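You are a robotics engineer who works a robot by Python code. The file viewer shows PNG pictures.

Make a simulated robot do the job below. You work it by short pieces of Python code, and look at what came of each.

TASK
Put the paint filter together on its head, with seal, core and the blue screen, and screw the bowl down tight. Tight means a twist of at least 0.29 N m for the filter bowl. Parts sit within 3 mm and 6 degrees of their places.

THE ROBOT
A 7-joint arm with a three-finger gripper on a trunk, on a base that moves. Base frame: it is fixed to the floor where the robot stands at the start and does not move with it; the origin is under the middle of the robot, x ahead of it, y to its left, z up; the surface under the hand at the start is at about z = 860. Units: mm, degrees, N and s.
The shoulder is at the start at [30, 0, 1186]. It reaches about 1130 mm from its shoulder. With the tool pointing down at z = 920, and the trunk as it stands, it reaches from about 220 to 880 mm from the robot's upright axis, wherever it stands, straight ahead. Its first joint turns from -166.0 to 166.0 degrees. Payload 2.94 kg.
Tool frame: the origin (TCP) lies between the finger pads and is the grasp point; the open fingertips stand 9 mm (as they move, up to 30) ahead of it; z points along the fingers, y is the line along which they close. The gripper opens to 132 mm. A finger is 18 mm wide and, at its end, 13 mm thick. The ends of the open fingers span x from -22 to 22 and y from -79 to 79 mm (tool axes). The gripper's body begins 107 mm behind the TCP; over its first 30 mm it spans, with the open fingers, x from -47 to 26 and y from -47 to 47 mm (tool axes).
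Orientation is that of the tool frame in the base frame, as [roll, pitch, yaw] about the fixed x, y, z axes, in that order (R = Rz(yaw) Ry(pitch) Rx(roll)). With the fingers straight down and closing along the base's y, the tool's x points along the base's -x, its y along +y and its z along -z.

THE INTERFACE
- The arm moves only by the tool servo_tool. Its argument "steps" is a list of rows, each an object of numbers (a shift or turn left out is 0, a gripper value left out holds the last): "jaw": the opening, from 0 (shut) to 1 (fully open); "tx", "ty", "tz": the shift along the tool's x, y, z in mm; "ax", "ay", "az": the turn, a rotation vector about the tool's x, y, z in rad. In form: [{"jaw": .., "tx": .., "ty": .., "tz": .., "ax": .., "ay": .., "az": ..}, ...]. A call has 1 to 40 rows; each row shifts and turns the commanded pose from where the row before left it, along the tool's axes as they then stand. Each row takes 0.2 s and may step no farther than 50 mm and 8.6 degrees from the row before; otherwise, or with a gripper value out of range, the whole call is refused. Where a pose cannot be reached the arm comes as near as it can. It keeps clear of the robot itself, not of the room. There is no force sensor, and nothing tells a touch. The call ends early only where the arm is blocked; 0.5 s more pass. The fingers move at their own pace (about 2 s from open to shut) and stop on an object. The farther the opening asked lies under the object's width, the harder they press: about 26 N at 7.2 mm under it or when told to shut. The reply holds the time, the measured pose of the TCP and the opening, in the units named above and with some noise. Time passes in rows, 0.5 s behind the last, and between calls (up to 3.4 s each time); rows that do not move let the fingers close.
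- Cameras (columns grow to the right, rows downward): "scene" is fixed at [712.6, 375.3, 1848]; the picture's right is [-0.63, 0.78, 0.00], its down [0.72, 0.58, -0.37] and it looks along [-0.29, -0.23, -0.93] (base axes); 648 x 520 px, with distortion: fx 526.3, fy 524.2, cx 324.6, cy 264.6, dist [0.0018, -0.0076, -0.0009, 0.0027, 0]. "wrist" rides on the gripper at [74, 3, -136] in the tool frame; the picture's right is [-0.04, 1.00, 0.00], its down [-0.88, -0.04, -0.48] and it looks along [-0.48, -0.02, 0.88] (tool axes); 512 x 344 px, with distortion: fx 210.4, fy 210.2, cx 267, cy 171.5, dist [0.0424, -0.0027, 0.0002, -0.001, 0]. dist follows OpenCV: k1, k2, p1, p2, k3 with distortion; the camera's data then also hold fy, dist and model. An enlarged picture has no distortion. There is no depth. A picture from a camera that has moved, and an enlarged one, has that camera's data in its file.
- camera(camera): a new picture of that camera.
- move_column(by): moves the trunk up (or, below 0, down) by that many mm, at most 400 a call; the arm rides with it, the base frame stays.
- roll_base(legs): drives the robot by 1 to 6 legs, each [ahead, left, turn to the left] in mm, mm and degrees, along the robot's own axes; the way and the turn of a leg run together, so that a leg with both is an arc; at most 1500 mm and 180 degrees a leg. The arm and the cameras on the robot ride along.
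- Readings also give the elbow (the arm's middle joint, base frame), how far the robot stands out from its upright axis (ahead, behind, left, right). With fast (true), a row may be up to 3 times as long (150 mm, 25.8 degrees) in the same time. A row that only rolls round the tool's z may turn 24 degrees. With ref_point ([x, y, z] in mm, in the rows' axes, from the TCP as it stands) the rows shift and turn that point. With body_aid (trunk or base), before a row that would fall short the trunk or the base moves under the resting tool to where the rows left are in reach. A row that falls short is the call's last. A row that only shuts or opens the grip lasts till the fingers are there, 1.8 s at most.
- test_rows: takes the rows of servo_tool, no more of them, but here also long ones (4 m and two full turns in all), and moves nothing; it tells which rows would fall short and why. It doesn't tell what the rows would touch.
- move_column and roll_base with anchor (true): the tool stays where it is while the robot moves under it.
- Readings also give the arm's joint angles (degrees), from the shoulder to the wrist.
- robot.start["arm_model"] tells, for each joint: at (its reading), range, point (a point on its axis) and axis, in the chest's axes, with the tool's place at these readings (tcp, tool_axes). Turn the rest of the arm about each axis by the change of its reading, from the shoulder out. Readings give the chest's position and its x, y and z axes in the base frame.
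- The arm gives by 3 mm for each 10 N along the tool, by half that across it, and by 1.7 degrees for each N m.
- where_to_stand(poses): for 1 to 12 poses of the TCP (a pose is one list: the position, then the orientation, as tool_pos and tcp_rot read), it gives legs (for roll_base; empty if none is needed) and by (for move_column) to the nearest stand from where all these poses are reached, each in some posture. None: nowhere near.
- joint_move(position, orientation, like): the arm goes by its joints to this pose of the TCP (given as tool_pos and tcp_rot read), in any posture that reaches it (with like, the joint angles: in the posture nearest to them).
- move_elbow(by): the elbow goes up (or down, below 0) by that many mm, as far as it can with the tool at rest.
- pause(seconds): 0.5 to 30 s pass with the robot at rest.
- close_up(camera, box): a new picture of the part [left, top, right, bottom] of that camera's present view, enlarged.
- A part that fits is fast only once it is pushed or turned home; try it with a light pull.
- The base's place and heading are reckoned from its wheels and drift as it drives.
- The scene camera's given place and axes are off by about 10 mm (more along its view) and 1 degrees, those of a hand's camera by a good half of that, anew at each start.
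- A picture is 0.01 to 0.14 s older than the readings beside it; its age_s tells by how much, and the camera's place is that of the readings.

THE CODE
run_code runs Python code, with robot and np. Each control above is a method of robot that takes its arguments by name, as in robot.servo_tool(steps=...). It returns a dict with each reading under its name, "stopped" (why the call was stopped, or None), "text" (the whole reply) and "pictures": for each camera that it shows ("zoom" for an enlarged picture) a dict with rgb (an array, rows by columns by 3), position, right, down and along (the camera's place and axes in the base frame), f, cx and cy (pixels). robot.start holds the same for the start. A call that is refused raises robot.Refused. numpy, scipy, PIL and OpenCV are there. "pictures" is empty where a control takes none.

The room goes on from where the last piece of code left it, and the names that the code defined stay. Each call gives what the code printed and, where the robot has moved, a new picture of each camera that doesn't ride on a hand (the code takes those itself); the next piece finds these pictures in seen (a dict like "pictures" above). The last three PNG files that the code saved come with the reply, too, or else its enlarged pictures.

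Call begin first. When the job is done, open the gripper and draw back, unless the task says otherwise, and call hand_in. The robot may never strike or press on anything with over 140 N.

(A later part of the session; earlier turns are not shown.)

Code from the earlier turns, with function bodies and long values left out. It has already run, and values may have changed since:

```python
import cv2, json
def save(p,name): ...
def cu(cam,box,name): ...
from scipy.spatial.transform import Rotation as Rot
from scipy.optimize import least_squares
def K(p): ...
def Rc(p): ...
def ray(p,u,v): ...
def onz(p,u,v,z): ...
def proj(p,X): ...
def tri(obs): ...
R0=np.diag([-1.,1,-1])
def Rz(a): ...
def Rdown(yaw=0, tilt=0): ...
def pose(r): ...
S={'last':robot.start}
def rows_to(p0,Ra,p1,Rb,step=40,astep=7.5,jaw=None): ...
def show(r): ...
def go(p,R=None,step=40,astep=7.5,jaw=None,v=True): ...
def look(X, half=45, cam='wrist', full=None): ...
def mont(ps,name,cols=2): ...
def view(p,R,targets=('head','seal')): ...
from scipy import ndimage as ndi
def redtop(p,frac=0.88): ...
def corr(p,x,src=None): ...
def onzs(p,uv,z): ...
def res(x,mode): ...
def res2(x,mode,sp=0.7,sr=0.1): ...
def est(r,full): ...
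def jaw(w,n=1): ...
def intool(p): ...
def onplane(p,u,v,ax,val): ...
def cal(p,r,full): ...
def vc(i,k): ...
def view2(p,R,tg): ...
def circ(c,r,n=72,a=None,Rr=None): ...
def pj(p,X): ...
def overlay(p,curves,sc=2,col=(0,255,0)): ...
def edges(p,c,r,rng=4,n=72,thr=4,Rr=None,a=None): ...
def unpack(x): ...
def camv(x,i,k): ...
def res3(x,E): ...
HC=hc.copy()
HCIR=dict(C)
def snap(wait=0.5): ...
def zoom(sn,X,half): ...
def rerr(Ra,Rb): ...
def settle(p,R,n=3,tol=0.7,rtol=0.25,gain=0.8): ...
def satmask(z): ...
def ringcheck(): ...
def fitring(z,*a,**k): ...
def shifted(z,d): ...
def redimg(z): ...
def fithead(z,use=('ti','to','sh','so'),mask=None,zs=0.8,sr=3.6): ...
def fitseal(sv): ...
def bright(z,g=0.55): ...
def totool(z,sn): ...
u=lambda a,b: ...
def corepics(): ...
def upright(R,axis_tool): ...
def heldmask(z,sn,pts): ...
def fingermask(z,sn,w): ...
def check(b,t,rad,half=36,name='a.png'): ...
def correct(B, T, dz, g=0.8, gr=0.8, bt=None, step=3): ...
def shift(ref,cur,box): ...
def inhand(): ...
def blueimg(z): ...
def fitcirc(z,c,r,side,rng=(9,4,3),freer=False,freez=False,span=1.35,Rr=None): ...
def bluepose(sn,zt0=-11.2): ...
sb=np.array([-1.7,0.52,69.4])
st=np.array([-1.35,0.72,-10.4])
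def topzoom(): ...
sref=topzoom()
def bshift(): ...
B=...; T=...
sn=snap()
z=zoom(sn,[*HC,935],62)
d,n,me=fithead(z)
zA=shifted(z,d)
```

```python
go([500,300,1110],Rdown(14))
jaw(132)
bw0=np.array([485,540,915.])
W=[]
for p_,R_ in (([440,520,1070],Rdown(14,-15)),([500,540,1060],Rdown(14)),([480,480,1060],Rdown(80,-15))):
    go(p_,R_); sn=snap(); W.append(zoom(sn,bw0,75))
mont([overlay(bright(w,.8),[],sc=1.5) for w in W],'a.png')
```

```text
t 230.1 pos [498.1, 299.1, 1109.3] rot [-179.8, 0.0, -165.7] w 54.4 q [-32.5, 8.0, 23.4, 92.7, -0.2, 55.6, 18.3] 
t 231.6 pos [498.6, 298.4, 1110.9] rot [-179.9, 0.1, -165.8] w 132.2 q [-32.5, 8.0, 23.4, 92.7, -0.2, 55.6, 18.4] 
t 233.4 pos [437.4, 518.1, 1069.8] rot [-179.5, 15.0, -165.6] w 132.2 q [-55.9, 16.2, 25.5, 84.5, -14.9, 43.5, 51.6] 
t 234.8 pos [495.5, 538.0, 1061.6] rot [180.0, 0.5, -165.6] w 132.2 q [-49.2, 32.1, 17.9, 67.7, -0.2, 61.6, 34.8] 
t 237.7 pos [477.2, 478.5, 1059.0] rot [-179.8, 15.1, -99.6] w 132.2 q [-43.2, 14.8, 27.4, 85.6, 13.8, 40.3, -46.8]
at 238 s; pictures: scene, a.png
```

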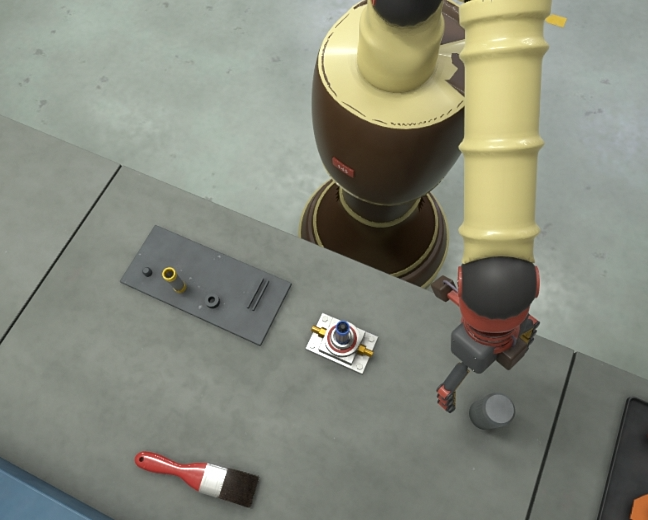

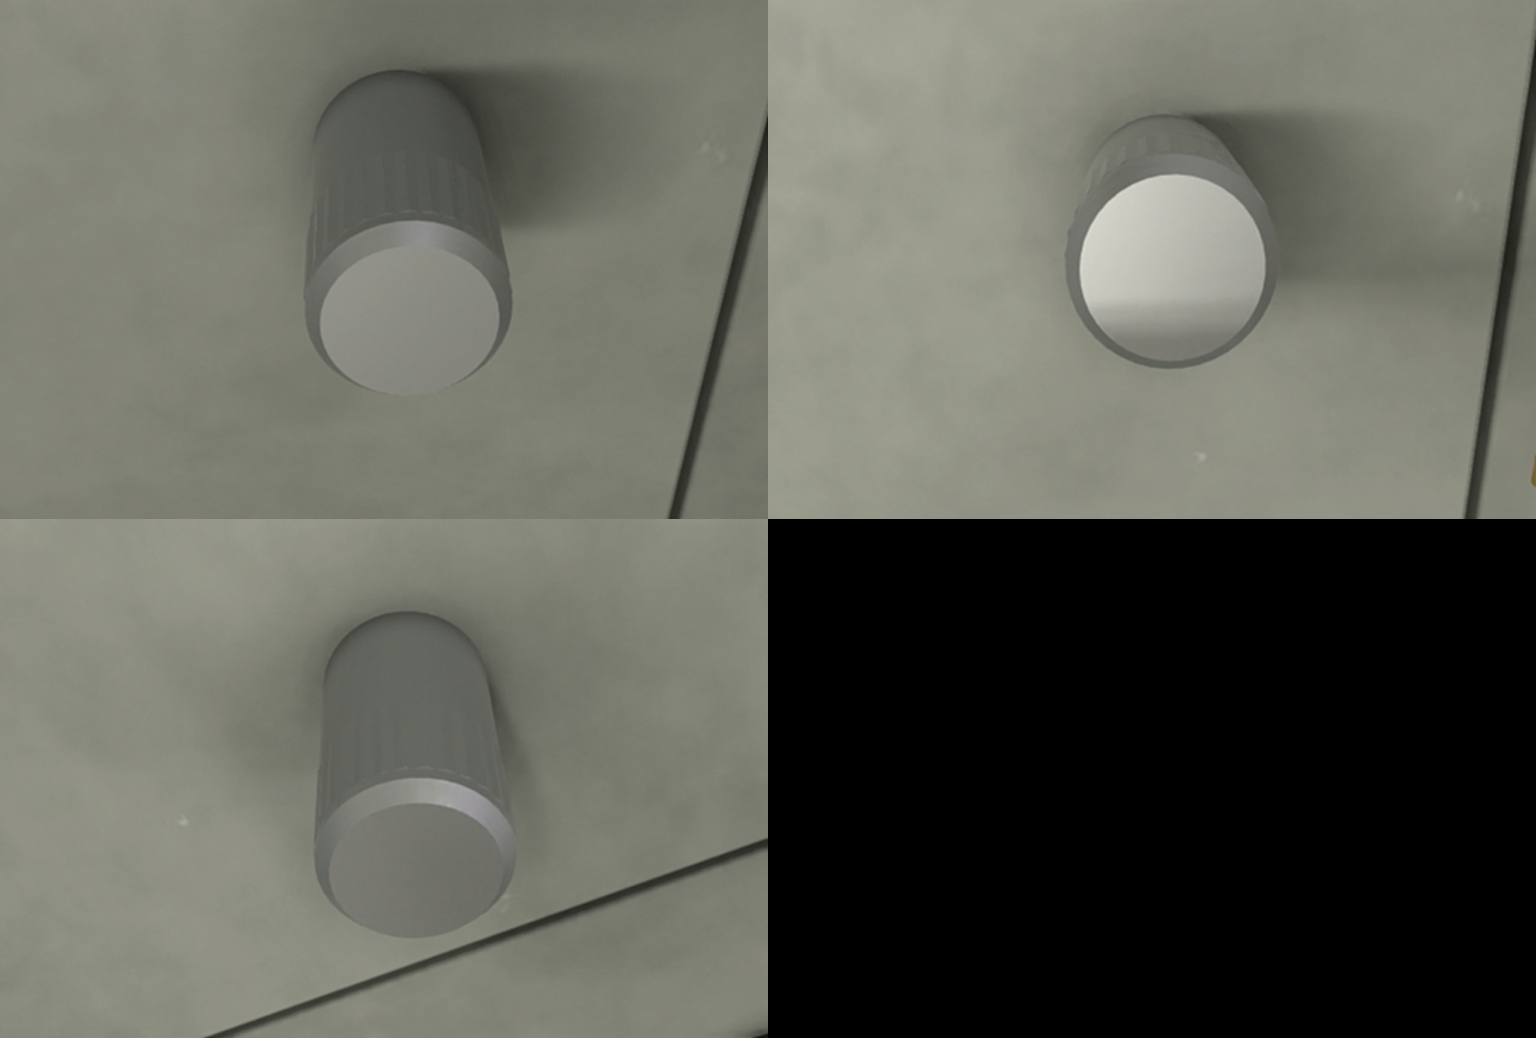

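```python
print(tri([(W[0],*u(409,320)),(W[1],*u(1172-768,267)),(W[2],*u(416,870-519))]))
c0,_=tri([(W[0],*u(409,320)),(W[1],*u(1172-768,267)),(W[2],*u(416,870-519))])
x=np.r_[c0,24,c0[2]-4,28,860,28,np.zeros(9)]
def angs(z,c,side,span):
    dd=z['position'][:2]-c[:2]; return np.arctan2(dd[1],dd[0])+(np.pi if side=='far' else 0)+np.linspace(-span,span,30)
for rng in (7,4,2.5):
    EE=[]
    for k,w in enumerate(W):
        q=shifted(w,x[8+3*k:11+3*k])
        EE.append((k,0,edges(q,x[:3],x[3],rng=rng,thr=2)))
        EE.append((k,1,edges(q,[*x[:2],x[4]],x[5],rng=rng,thr=1.5,a=angs(q,x,'near',1.2) if k!=1 else angs(q,x,'far',1.5))))
        EE.append((k,2,edges(q,[*x[:2],x[6]],x[7],rng=rng,thr=1.5,a=angs(q,x,'near',1.2))))
    def f(x):
        o=list(x[8:]/0.6)
        for k,j,e in EE:
            if len(e):
                zz,r_=[(x[2],x[3]),(x[4],x[5]),(x[6],x[7])][j]
                o+=list((np.linalg.norm(onzs(shifted(W[k],x[8+3*k:11+3*k]),e,zz)[:,:2]-x[:2],axis=1)-r_)/.2)
        return np.array(o)
    s=least_squares(f,x,loss='cauchy'); x=s.x; print(x.round(2),np.median(np.abs(s.fun))*.2)
BW=x.copy()
mont([overlay(bright(shifted(w,x[8+3*k:11+3*k]),.8),[circ(x[:3],x[3]),circ([*x[:2],x[4]],x[5]),circ([*x[:2],x[6]],x[7])],sc=1.5) for k,w in enumerate(W)],'a.png')
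```

```text
(array([477.5, 543.1, 955.7]), [0.5, 0.5, 0.2])
[477.56 542.94 958.72  22.62 953.66  26.49 863.01  26.62  -0.58   0.33   0.     0.04  -0.31   0.28   0.35  -0.01  -1.25] 0.05497302581900598
[477.66 543.12 958.29  22.65 953.23  26.56 862.38  26.64  -0.39   0.24   0.     0.03  -0.46   0.31   0.31   0.09  -1.17] 0.01784480260618615
[477.68 543.16 958.24  22.66 953.2   26.58 862.13  26.59  -0.4    0.21   0.05   0.03  -0.48   0.22   0.31   0.11  -1.19] 0.013137851601927153
at 238 s; pictures: a.png
```

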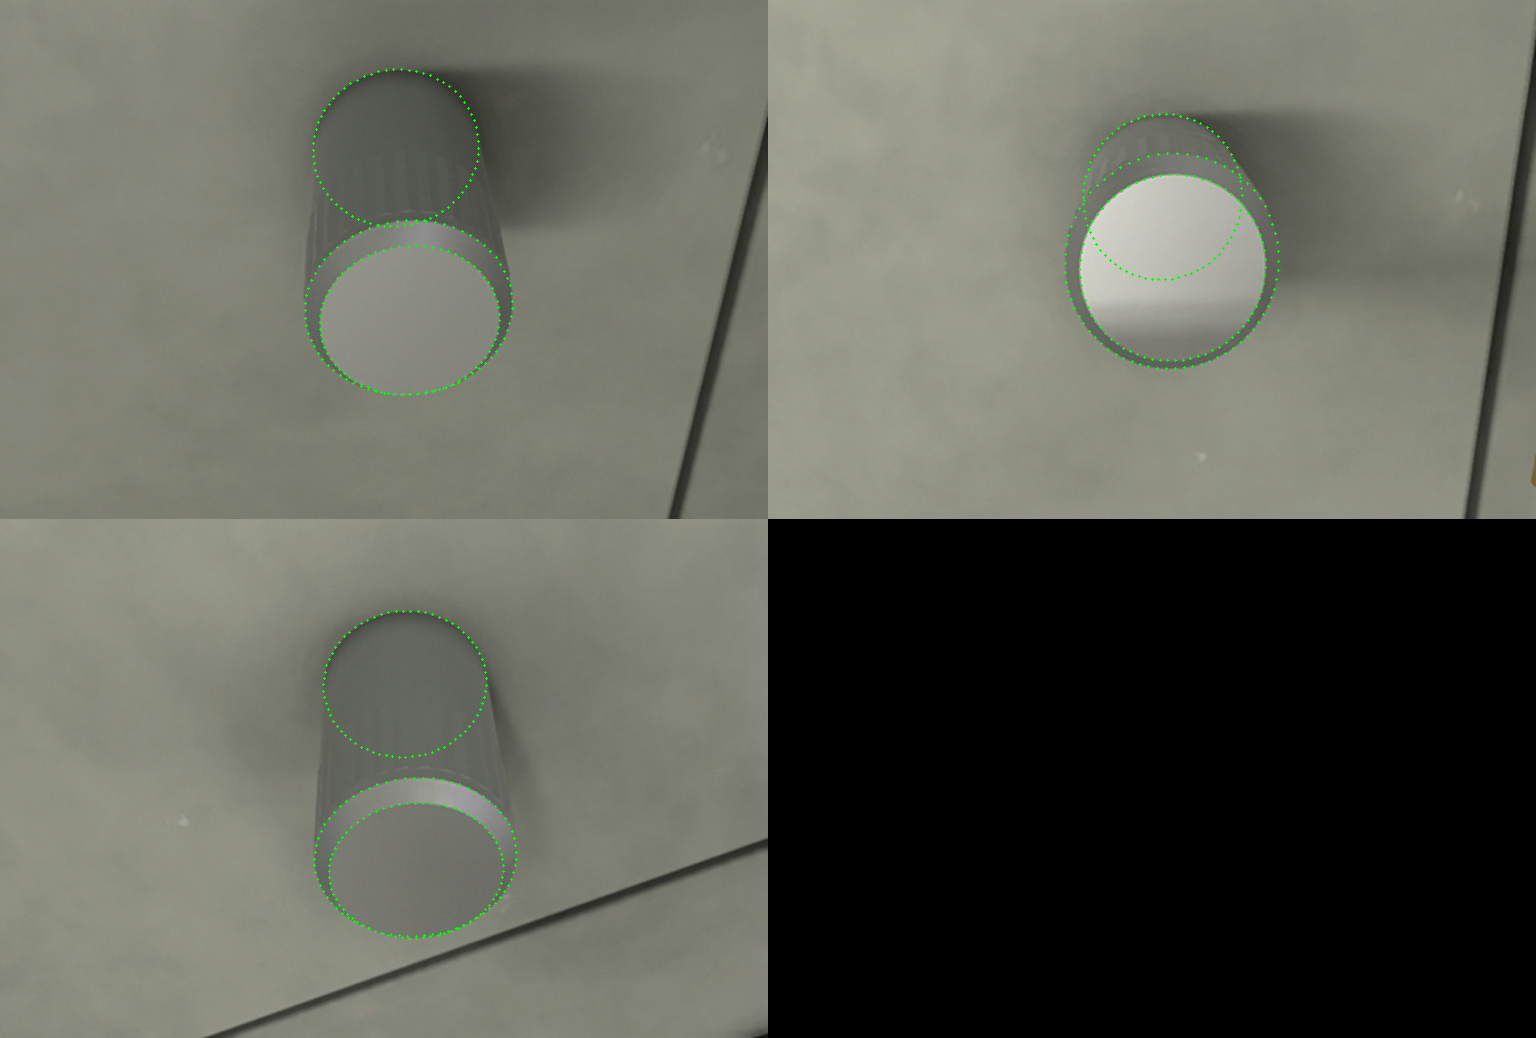

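```python
go([480,530,1050],Rdown(14))
jaw(84)
go([477.7,543.2,1000],Rdown(14),step=15)
sn=settle([477.7,543.2,1000],Rdown(14),n=2)
def bowltop(z,c,freez=False,rng=(10,4,3)):
    c=np.array(c,float)
    for g in rng:
        e1=edges(z,c,22.66,rng=g,thr=2); e2=edges(z,c-[0,0,5],26.58,rng=min(g,4),thr=1.5,a=angs(z,c,'near',1.1))
        def f(x):
            o=list((np.linalg.norm(onzs(z,e1,x[2])[:,:2]-x[:2],axis=1)-22.66)/.1)+[(x[2]-c[2])/(100 if freez else .001)]
            if len(e2) and g<5: o+=list((np.linalg.norm(onzs(z,e2,x[2]-5)[:,:2]-x[:2],axis=1)-26.58)/.2)
            return np.array(o)
        s=least_squares(f,c,loss='cauchy'); c=s.x
    return c,np.median(np.abs(s.fun))*.1
z=zoom(sn,BW[:3],36); c,e=bowltop(z,BW[:3],True); print(c,e)
go(S['p']+[*(0.8*(c[:2]-sn['p'][:2])),-40],step=10)
sn=snap(); z=zoom(sn,BW[:3],36); c,e=bowltop(z,BW[:3],True); print(sn['p'],c,e)
go(S['p']+[*(0.8*(c[:2]-sn['p'][:2])),c[2]-15-sn['p'][2]],step=6)
sn=snap(); z=zoom(sn,BW[:3]-[0,0,15],50); c,e=bowltop(z,BW[:3],True); print(sn['p'],c,e,sn['R'].T@(c-sn['p']),rerr(sn['R'],Rdown(14)))
save({'rgb':overlay(bright(z,.8),[circ(c,22.66),circ(c-[0,0,96],26.6)],sc=2)},'a.png')
```

```text
t 240.5 pos [476.8, 527.0, 1050.5] rot [-179.9, 0.2, -165.9] w 132.2 q [-49.8, 29.2, 19.9, 71.5, -0.1, 58.8, 35.8] 
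t 242.0 pos [476.5, 526.7, 1050.2] rot [-179.8, 0.1, -165.9] w 84.4 q [-49.8, 29.4, 19.8, 71.3, -0.1, 59.0, 35.7] 
t 243.3 pos [475.8, 540.6, 999.5] rot [-179.9, 0.0, -165.9] w 84.4 q [-50.5, 33.0, 21.3, 70.1, -0.1, 55.3, 36.5] 
  at [ 475.8  539.9 1000. ] err [ 1.9  3.3 -0. ] [ 0.07  0.05 -0.08]
  at [476.3 542.1 999.9] err [1.4 1.1 0.1] [ 0.09  0.11 -0.04]
  at [ 477.   543.4 1000.9] err [ 0.7 -0.2 -0.9] [ 0.04  0.14 -0.05]
[478.10508424 544.28330854 957.25093851] 0.023106812644662966
t 247.3 pos [478.9, 546.1, 959.8] rot [-179.9, 0.0, -165.9] w 84.4 q [-50.5, 36.2, 22.3, 68.7, -0.1, 52.3, 36.5] 
[478.85516962 546.13100392 959.24153143] [477.92094584 545.20580371 956.63119066] 0.0014372236124877702
t 248.8 pos [478.7, 544.4, 942.5] rot [-179.9, 0.0, -165.9] w 84.4 q [-50.5, 37.2, 22.9, 68.6, -0.1, 50.9, 36.5] 
[477.78569365 544.54273547 942.26037754] [477.80871271 544.39339789 956.34698592] 0.006257503662238761 [ -0.01311338  -0.16693656 -14.08642351] [ 0.0383353   0.12309605 -0.06452704]
at 249 s; pictures: scene, a.png
```

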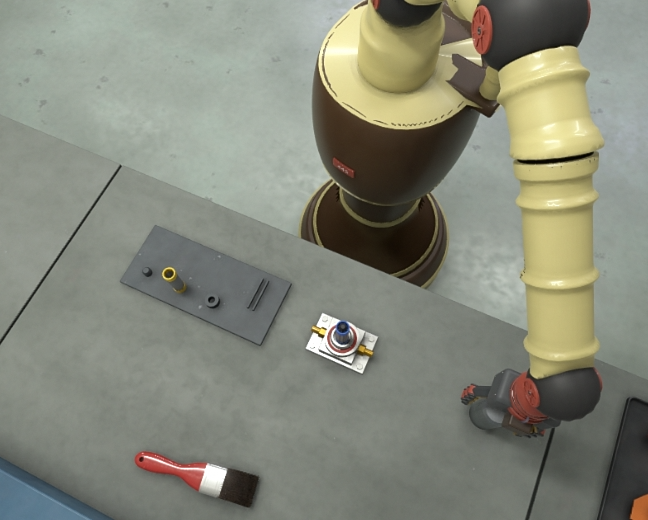

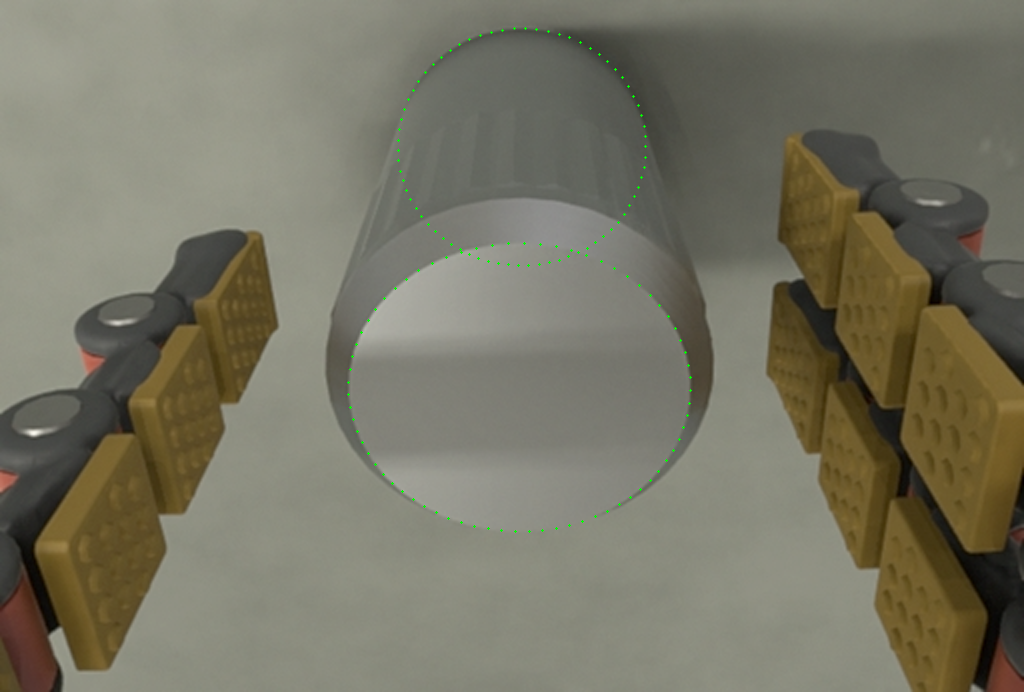

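```python
jaw(60,1); jaw(44,4)
def flat(z,sn):
    q=totool(z,sn); q['position']=R0@q['position']
    for k in ('right','down','along'): q[k]=R0@q[k]
    return q
def bowlpose(sn,t0=(0,0,-14.1),foot=True):
    t0=np.array(t0,float)
    qt=flat(zoom(sn,sn['p']+sn['R']@t0,34),sn); qb=flat(zoom(sn,sn['p']+sn['R']@[14,0,80],30),sn)
    c,e=bowltop(qt,R0@t0,True); b=None
    if foot:
        xb,e2=fitcirc2(qb,c-[0,0,96],26.6); b=R0@xb
    print('bowl top',(R0@c).round(2),round(e,3),'foot',None if b is None else b.round(2))
    mont([overlay(bright(qt,.8),[circ(c,22.66),circ(c-[0,0,5],26.58)],sc=1.5),overlay(bright(qb,.8),[circ(R0@b,26.6)] if foot else [],sc=1.5)],'b.png')
    return b,R0@c
def fitcirc2(z,c,r):
    c=np.array(c,float)
    for g in (9,4,3):
        e=edges(z,c,r,rng=g,thr=1.5,a=angs(z,c,'near',1.05))
        s=least_squares(lambda x:(np.linalg.norm(onzs(z,e,c[2])[:,:2]-x,axis=1)-r)/.1,c[:2],loss='cauchy'); c[:2]=s.x
    return c,np.median(np.abs(s.fun))*.1
sn=snap(); wb,wt=bowlpose(sn)
go(S['p']+[0,0,25],step=6)
sn=snap(); wb,wt=bowlpose(sn)
go([S['p'][0],S['p'][1],1110],step=20)
sn=snap(); wb,wt=bowlpose(sn)
```

```text
t 250.4 pos [478.5, 544.7, 942.3] rot [-179.9, 0.0, -165.9] w 60.2 q [-50.6, 37.3, 22.9, 68.6, -0.1, 51.0, 36.5] 
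t 252.4 pos [479.0, 544.5, 941.9] rot [-179.8, -0.1, -165.9] w 53.2 q [-50.6, 37.3, 22.9, 68.6, -0.1, 51.1, 36.5] 
bowl top [ -0.06   0.08 -14.16] 0.003 foot [-0.33  0.04 81.84]
t 254.2 pos [477.1, 544.9, 968.9] rot [-179.9, -0.1, -165.9] w 53.2 q [-50.7, 35.5, 22.1, 69.0, -0.1, 53.1, 36.6] 
bowl top [ -0.08   0.08 -14.12] 0.0 foot [-0.21  0.31 81.88]
t 256.8 pos [479.0, 545.3, 1110.9] rot [-179.8, -0.1, -165.9] w 53.2 q [-50.6, 29.9, 16.2, 66.8, -0.1, 66.9, 36.5] 
bowl top [ -0.07   0.07 -14.13] 0.004 foot [-0.22  0.31 81.87]
at 257 s; pictures: scene, b.png
```

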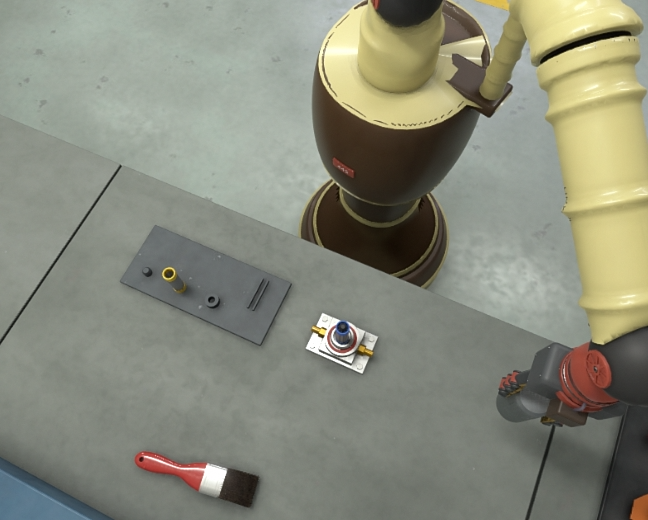

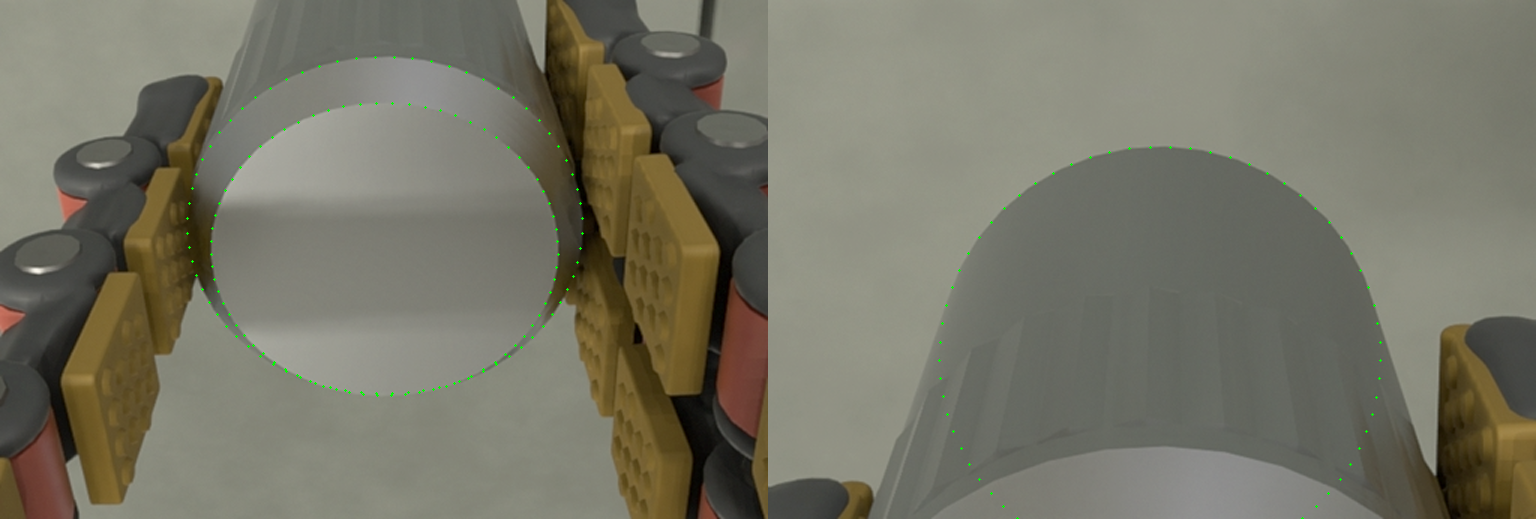

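```python
go([*HC,1110],Rdown(14),step=25)
go([*HC,1110],Rdown(100),astep=8)
r=go([*HC,1110],Rdown(185),astep=8); print(r['text'])
sn=snap(); wb,wt=bowlpose(sn)
B,T,sn,z,d=check(wb,wt,27,half=48)
```

```text
t 260.1 pos [532.0, 260.3, 1109.9] rot [-179.9, -0.1, -165.9] w 53.2 q [-27.3, 8.9, 24.1, 90.4, -0.1, 56.4, 13.2] 
t 262.7 pos [533.4, 257.0, 1110.7] rot [-179.8, 0.2, -80.1] w 53.2 q [-27.0, 8.7, 24.3, 90.3, 0.2, 56.0, -73.1] 
t 265.3 pos [534.8, 259.1, 1110.0] rot [179.8, -0.1, 5.3] w 53.2 q [-27.2, 8.9, 24.3, 90.0, -0.3, 56.5, -157.9] 
time_s: 265.3
tool_pos: [534.8, 259.1, 1110.0]
tcp_rot: [179.8, -0.1, 5.3]
grip_width: 53.2
joint angles: [-27.2, 8.9, 24.3, 90.0, -0.3, 56.5, -157.9]
elbow: [200.5, 88.0, 1572.3]
joints allow a turn about the tool's z of: [330.0, -10.0]
trunk travel left (down, up): [-250.0, 290.0]
robot x, y, heading: [1.0, 0.8, -0.3]
stands out: [629.0, 270.0, 320.0, 270.0]
chest position: [4.6, 3.9, 1187.2]
chest axes: [[1.0, 0.0, -0.0043], [0.0, 1.0, -0.0028], [0.0043, 0.0028, 1.0]]
bowl top [ -0.04   0.08 -14.21] 0.005 foot [-0.17  0.27 81.79]
tcp [ 535.1  259.  1110.2] d [-0.4  0.5 -0.8] 139 0.07 bottom off [-0.58 -2.63] z 1029.3 top off [-0.6  -2.04] lean [-0.01  0.35] w 53.2
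at 266 s; pictures: scene, b.png, a.png
```

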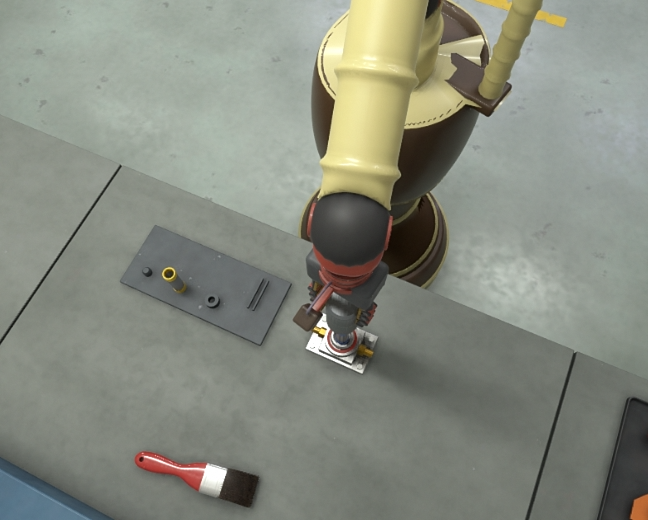

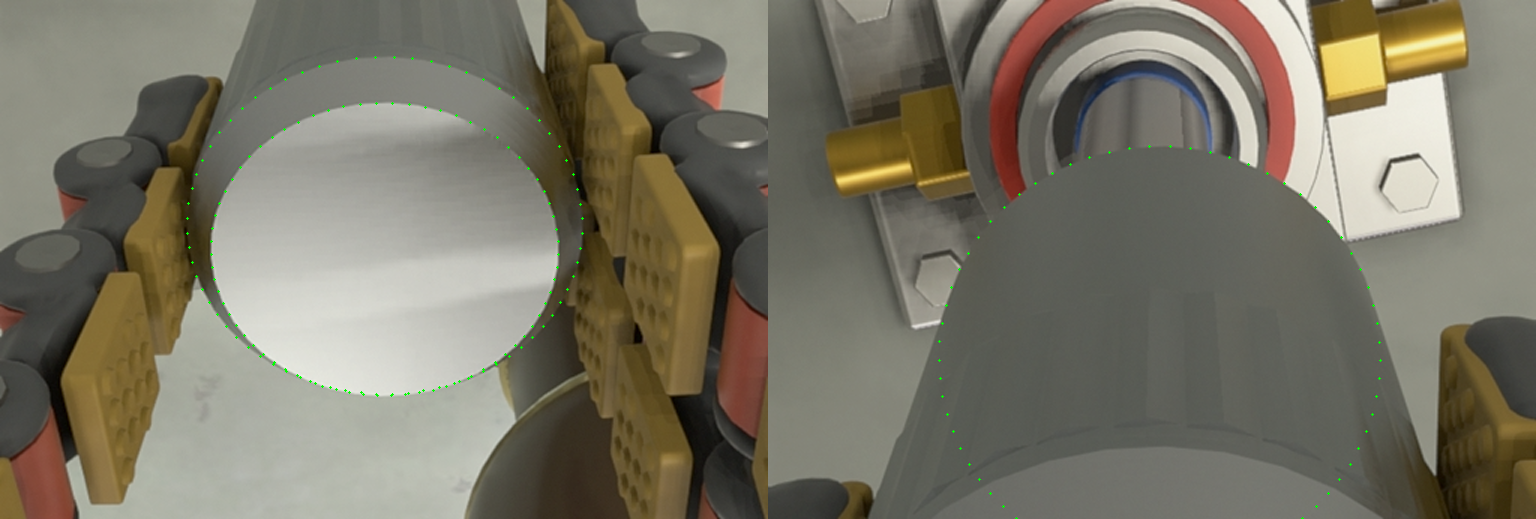

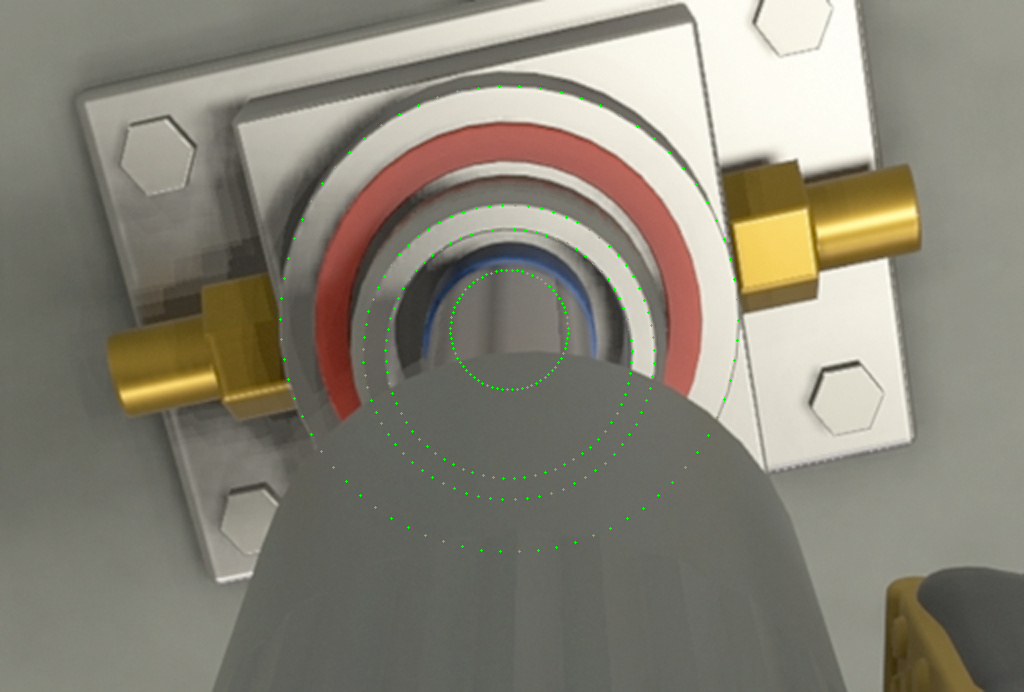

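```python
def check(b,t,rad,half=46,name='a.png',use=('ti','to','sh'),zs=0.5):
    sn=snap(); z=zoom(sn,[*HC,905],half)
    M=satmask(z)|heldmask(z,sn,np.vstack([circ(b,rad),circ(t,rad)]))|fingermask(z,sn,sn['r']['grip_width'])
    d,n,me=fithead(z,use=use,mask=M,zs=zs,sr=2.4)
    B=sn['p']+sn['R']@b-d; T=sn['p']+sn['R']@t-d; a=(T-B)/np.linalg.norm(T-B)
    print('cmdz',S['p'][2].round(1),'tcp',sn['p'].round(1),'d',d.round(1),n,round(me,2),'bottom off',(B[:2]-HC).round(2),'z',B[2].round(1),'top off',(T[:2]-HC).round(2),'lean',np.degrees(a[:2]).round(2),'w',sn['r']['grip_width'])
    save({'rgb':overlay(bright(z,.7),[circ(np.array([*HC,HCIR[k][0]])+d,HCIR[k][1]) for k in use],sc=2)},name)
    return B,T,sn,z,d
for zt in (1000,970,945,930,923):
    correct(B,T,zt-B[2],bt=wb,g=0.7,gr=0.6,step=7)
    B,T,sn,z,d=check(wb,wt,27)
```

```text
cmdz 1080.7 tcp [ 535.1  260.4 1080.9] d [-1.   1.  -1.5] 109 0.06 bottom off [-0.05 -1.66] z 1000.6 top off [-0.03 -1.09] lean [0.01 0.34] w 53.2
cmdz 1050.1 tcp [ 534.9  262.  1049.5] d [-1.   0.8 -2.1] 64 0.05 bottom off [-0.14  1.1 ] z 969.8 top off [-0.27  0.57] lean [-0.08 -0.32] w 53.2
cmdz 1025.3 tcp [ 536.1  260.2 1027.1] d [-0.3  0.8  0.3] 37 0.09 bottom off [ 0.39 -0.73] z 944.9 top off [ 0.16 -1.29] lean [-0.14 -0.33] w 53.2
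cmdz 1010.4 tcp [ 535.7  261.9 1011. ] d [-0.9  0.9  0.5] 37 0.06 bottom off [0.34 0.11] z 928.7 top off [0.49 0.55] lean [0.09 0.26] w 53.2
cmdz 1004.6 tcp [ 535.2  264.  1005.3] d [-0.9  1.8  0.2] 37 0.06 bottom off [-0.13  1.23] z 923.4 top off [-0.    1.62] lean [0.08 0.23] w 53.2
at 274 s; pictures: scene, a.png
```

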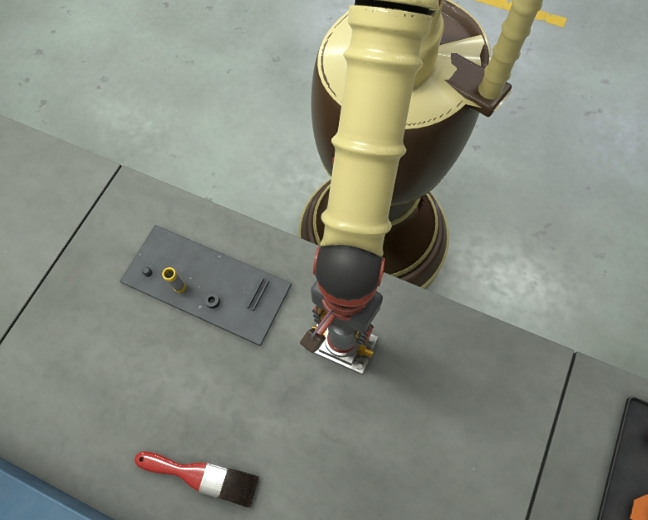

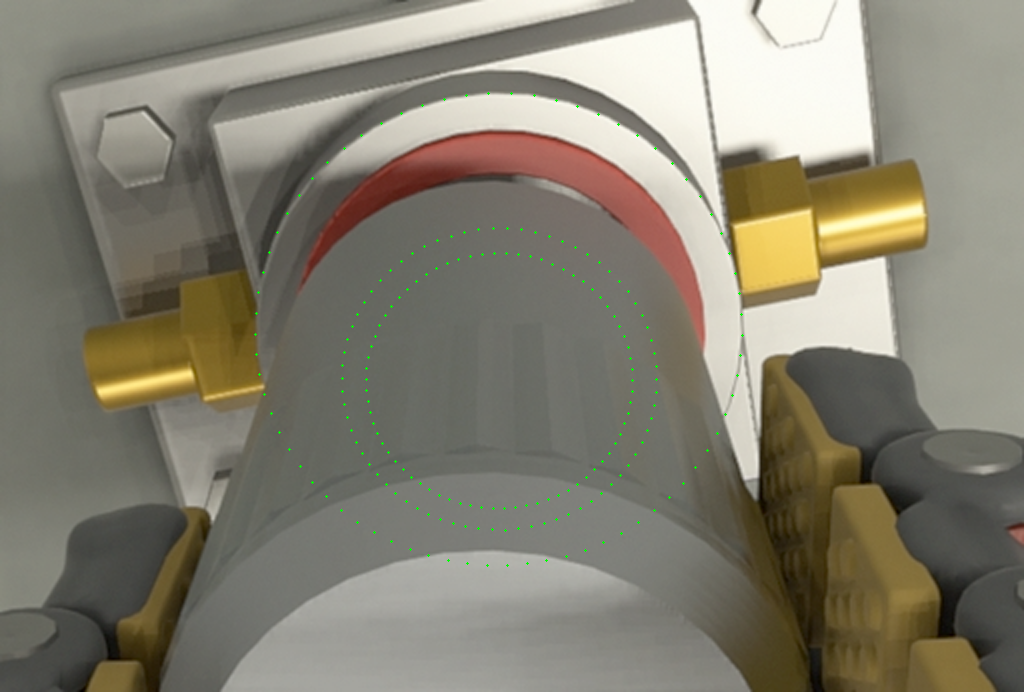

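```python
def inbowl(sn):
    qt=flat(zoom(sn,sn['p']+sn['R']@wt,34),sn); c,e=bowltop(qt,R0@wt,True,rng=(8,4,3)); print('    top in tool',(R0@c).round(2)); return R0@c
correct(B,T,-2.5,bt=wb,g=0.6,gr=0.3,step=2)
B,T,sn,z,d=check(wb,wt,27)
for k in range(5):
    z0=B[2]
    correct(B,T,-2.5,bt=wb,g=0.4,gr=0.2,step=1.5)
    B,T,sn,z,d=check(wb,wt,27); inbowl(sn)
    if sn['p'][2]-S['p'][2]>2.8: break
```

```text
cmdz 1002.1 tcp [ 535.1  260.9 1001.8] d [-0.2  1.5  0.2] 35 0.06 bottom off [-0.9  -1.48] z 919.8 top off [-0.84 -1.14] lean [0.04 0.2 ] w 53.2
cmdz 999.6 tcp [ 535.6  260.5 1000.5] d [0.4 0.7 2.5] 36 0.03 bottom off [-1.   -1.11] z 916.2 top off [-0.93 -0.7 ] lean [0.04 0.24] w 53.2
    top in tool [ -0.87   0.57 -13.34]
cmdz 997.1 tcp [535.4 261.4 998.7] d [-0.6  1.   0.5] 35 0.07 bottom off [-0.04 -0.34] z 916.4 top off [-0.1  -0.16] lean [-0.03  0.11] w 53.1
    top in tool [  0.73   0.21 -13.56]
cmdz 994.6 tcp [535.3 261.5 998.7] d [-0.7  1.1  0.2] 36 0.08 bottom off [ 0.03 -0.34] z 916.8 top off [-0.07 -0.16] lean [-0.06  0.11] w 53.1
    top in tool [  0.8    0.22 -13.6 ]
at 279 s; pictures: scene, a.png
```

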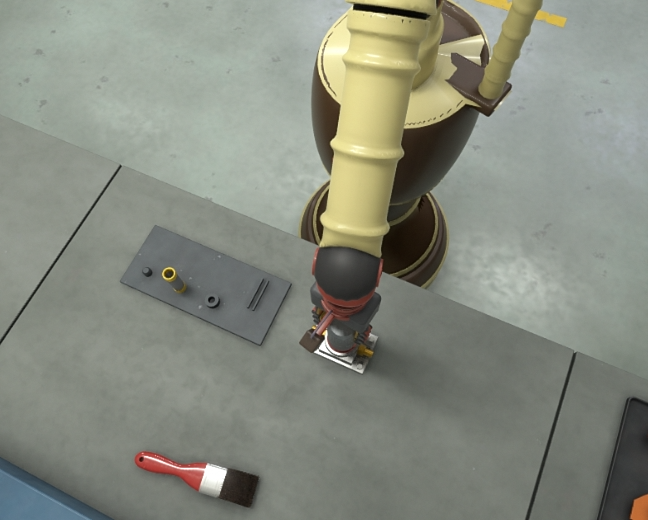

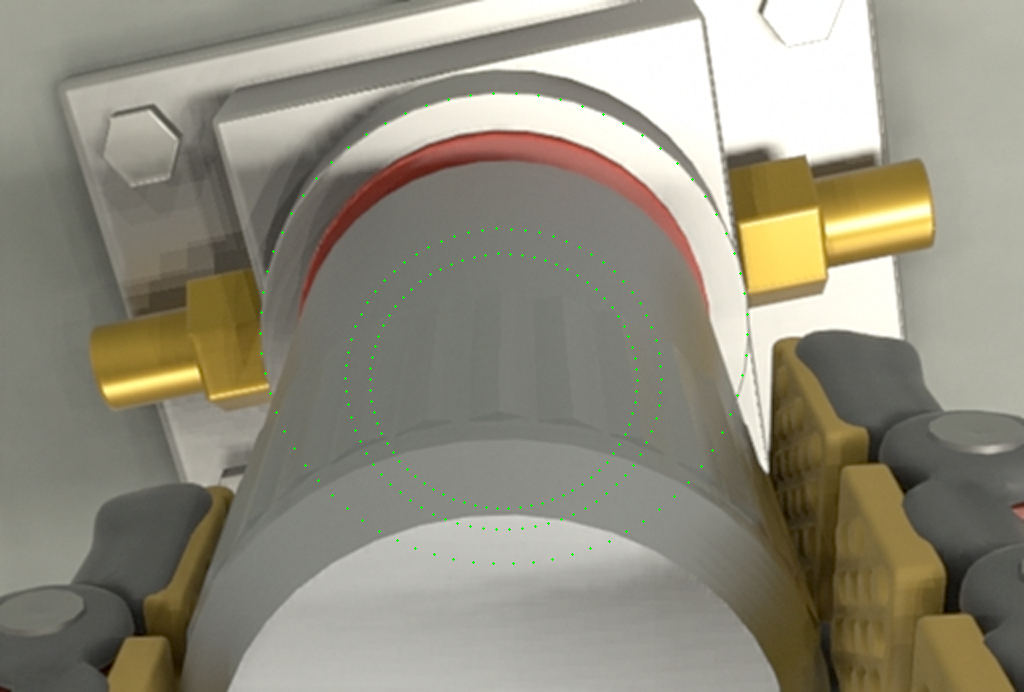

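```python
b_,t_=bowlpose(sn)
print('foot',(sn['p']+sn['R']@b_-d).round(2),'top',(sn['p']+sn['R']@t_-d).round(2),HC)
go(S['p']+[0,0,2],step=1.5,v=False)
sn=snap(); b_,t_=bowlpose(sn)
B,T,sn,z,d=check(b_,t_,27)
sc=look([*HC,925],40,'scene'); save({'rgb':overlay(bright(sc,.8),[],sc=1.6)},'c.png')
```

```text
bowl top [  0.8    0.21 -13.63] 0.004 foot [ 0.59  0.13 82.37]
foot [536.88 260.34 916.19] top [ 536.87  260.25 1012.19] [536.09571474 260.47228033]
bowl top [  0.7    0.21 -13.57] 0.002 foot [ 0.65  0.15 82.43]
cmdz 996.6 tcp [535.4 261.5 998.7] d [-0.7  1.1  0.3] 36 0.08 bottom off [ 0.76 -0.15] z 916.0 top off [ 0.76 -0.21] lean [ 0.   -0.04] w 53.1
at 281 s; pictures: scene, b.png, a.png, c.png
```

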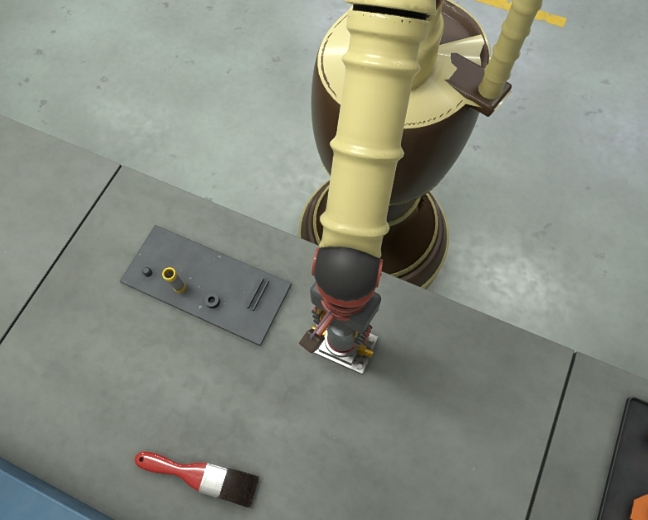

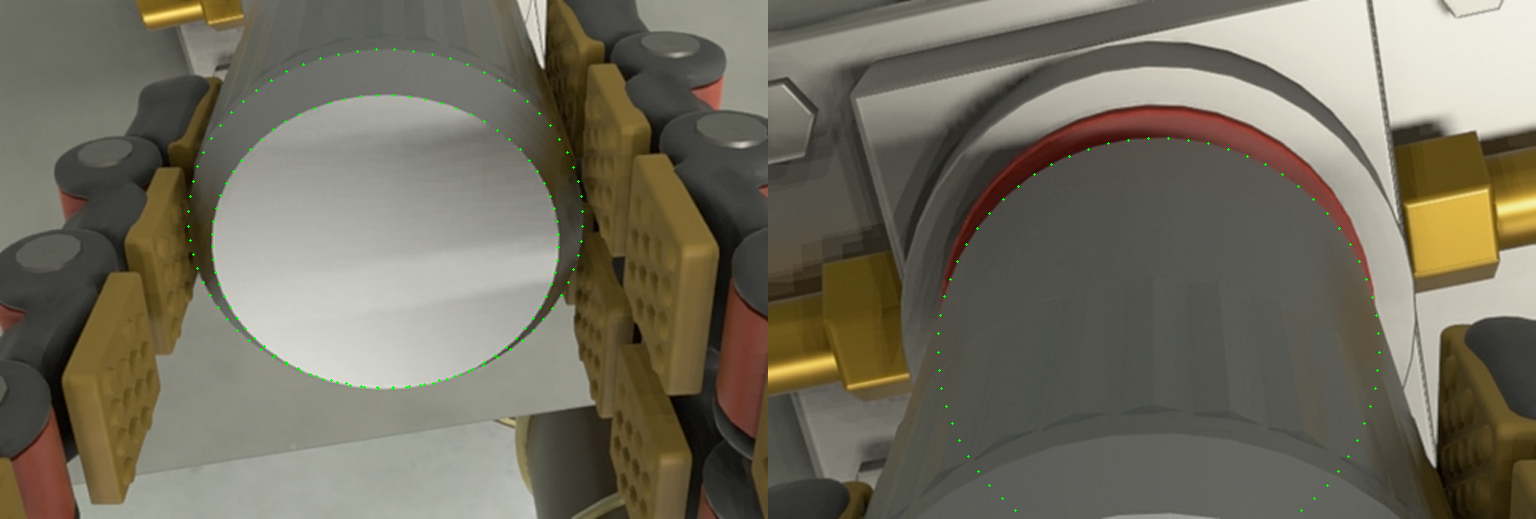

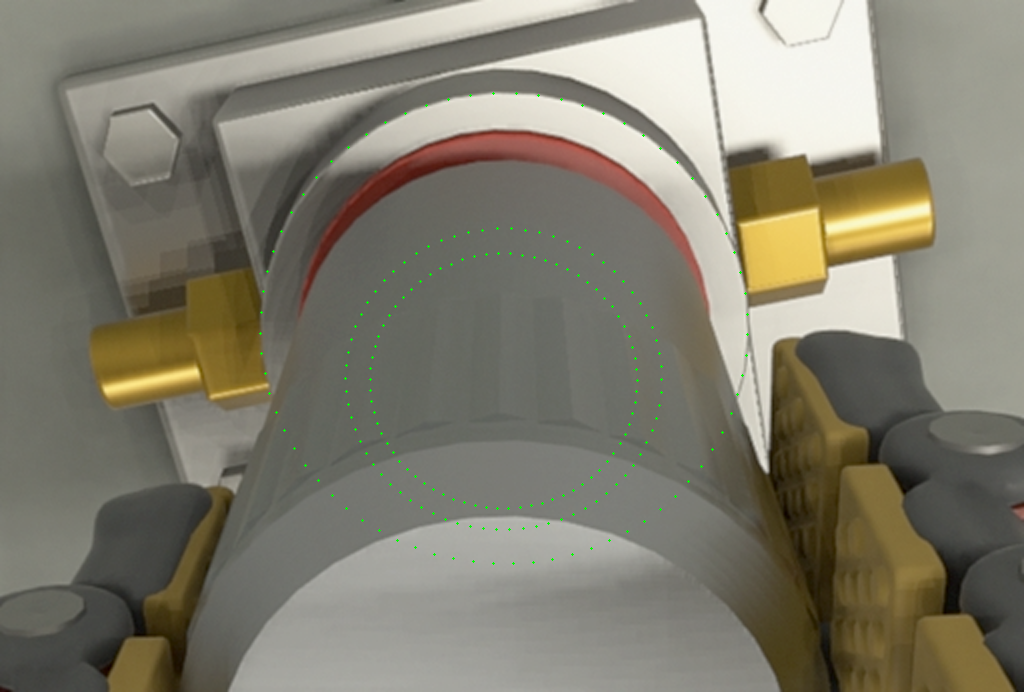

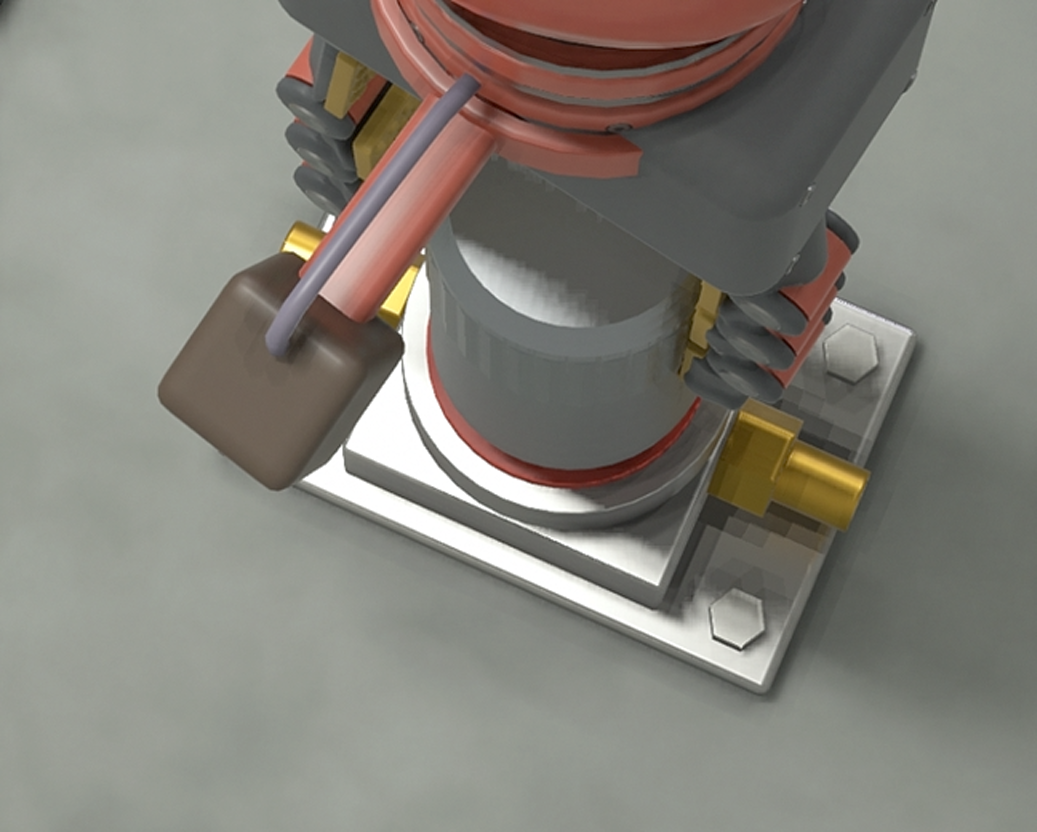

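```python
wb,wt=b_.copy(),t_.copy()
def turn(deg,dz=0,dxy=(0,0),astep=6):
    ax=np.array([(wb[0]+wt[0])/2,(wb[1]+wt[1])/2,0]); n=int(np.ceil(abs(deg)/astep)); rows=[]
    p0,Ra=S['p'].copy(),S['R'].copy(); piv=p0+Ra@ax; pp,RR=p0,Ra
    for i in range(1,n+1):
        Rn=Ra@Rot.from_euler('z',deg*i/n,degrees=True).as_matrix(); pn=piv+np.array([dxy[0],dxy[1],-dz])*i/n-Rn@ax
        rows+=rows_to(pp,RR,pn,Rn,astep=24); pp,RR=pn,Rn
    r=robot.servo_tool(steps=rows); S['last']=r
    if r['stopped']: print(r['text']); S['p'],S['R']=pose(r)
    else: S['p'],S['R']=pp,RR
    return r
def yaw(R): return np.degrees(np.arctan2(-R[1,0],-R[0,0]))
def ribs(sn):
    # unrolled picture of the ribbed band, in the tool frame
    z=zoom(sn,sn['p']+sn['R']@[18,0,15],26); q=totool(z,sn)
    a=np.radians(np.arange(-50,50.01,.25)); zz=np.arange(-8,40,.25)
    A,Z=np.meshgrid(a,zz); X=np.c_[wt[0]+26.8*np.cos(A.ravel()),wt[1]+26.8*np.sin(A.ravel()),Z.ravel()]
    uv=pj(q,X); g=ndi.map_coordinates(z['rgb'].astype(float).mean(2),[uv[:,1],uv[:,0]],order=1,mode='nearest').reshape(A.shape)
    return g
def ribimg(g):
    h=g-ndi.gaussian_filter(g,(8,20)); return np.dstack([np.clip(128+h*22,0,255)]*3).astype(np.uint8)
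RB=[ribs(sn)]; LOG=[]
def status():
    sn=snap(); t=inbowl(sn); B,T,sn,z,d=check(np.array([t[0],t[1],t[2]+96]),t,27,use=('sh',))
    print('    yaw cmd',yaw(S['R']).round(2),'meas',yaw(sn['R']).round(2),'q7',sn['r']['joint angles'][6]); RB.append(ribs(sn)); return B,T,sn,z,d
for k in range(3):
    turn(30,dz=0.2); B,T,sn,z,d=status()
mont([ribimg(g) for g in RB],'b.png',2)
```

```text
top in tool [  0.88   0.2  -13.63]
cmdz 996.5 tcp [535.9 261.3 998.5] d [0.  0.7 1.2] 43 0.06 bottom off [ 0.88 -0.48] z 915.0 top off [ 0.44 -0.49] lean [-0.26 -0.01] w 53.1
    yaw cmd 155.0 meas 155.13 q7 -127.8
    top in tool [  0.76   0.13 -13.61]
cmdz 996.3 tcp [535.7 261.3 998.5] d [-0.6  1.2 -1.4] 44 0.03 bottom off [ 0.71 -0.91] z 917.5 top off [ 0.46 -1.04] lean [-0.15 -0.08] w 53.1
    yaw cmd 125.0 meas 125.38 q7 -98.2
    top in tool [  0.83   0.16 -13.59]
cmdz 996.1 tcp [536.4 261.8 998.1] d [ 0.3  1.6 -0.9] 44 0.06 bottom off [ 0.19 -1.17] z 916.6 top off [-0.09 -1.09] lean [-0.17  0.05] w 53.1
    yaw cmd 95.0 meas 95.41 q7 -68.0
at 288 s; pictures: scene, a.png, b.png
```

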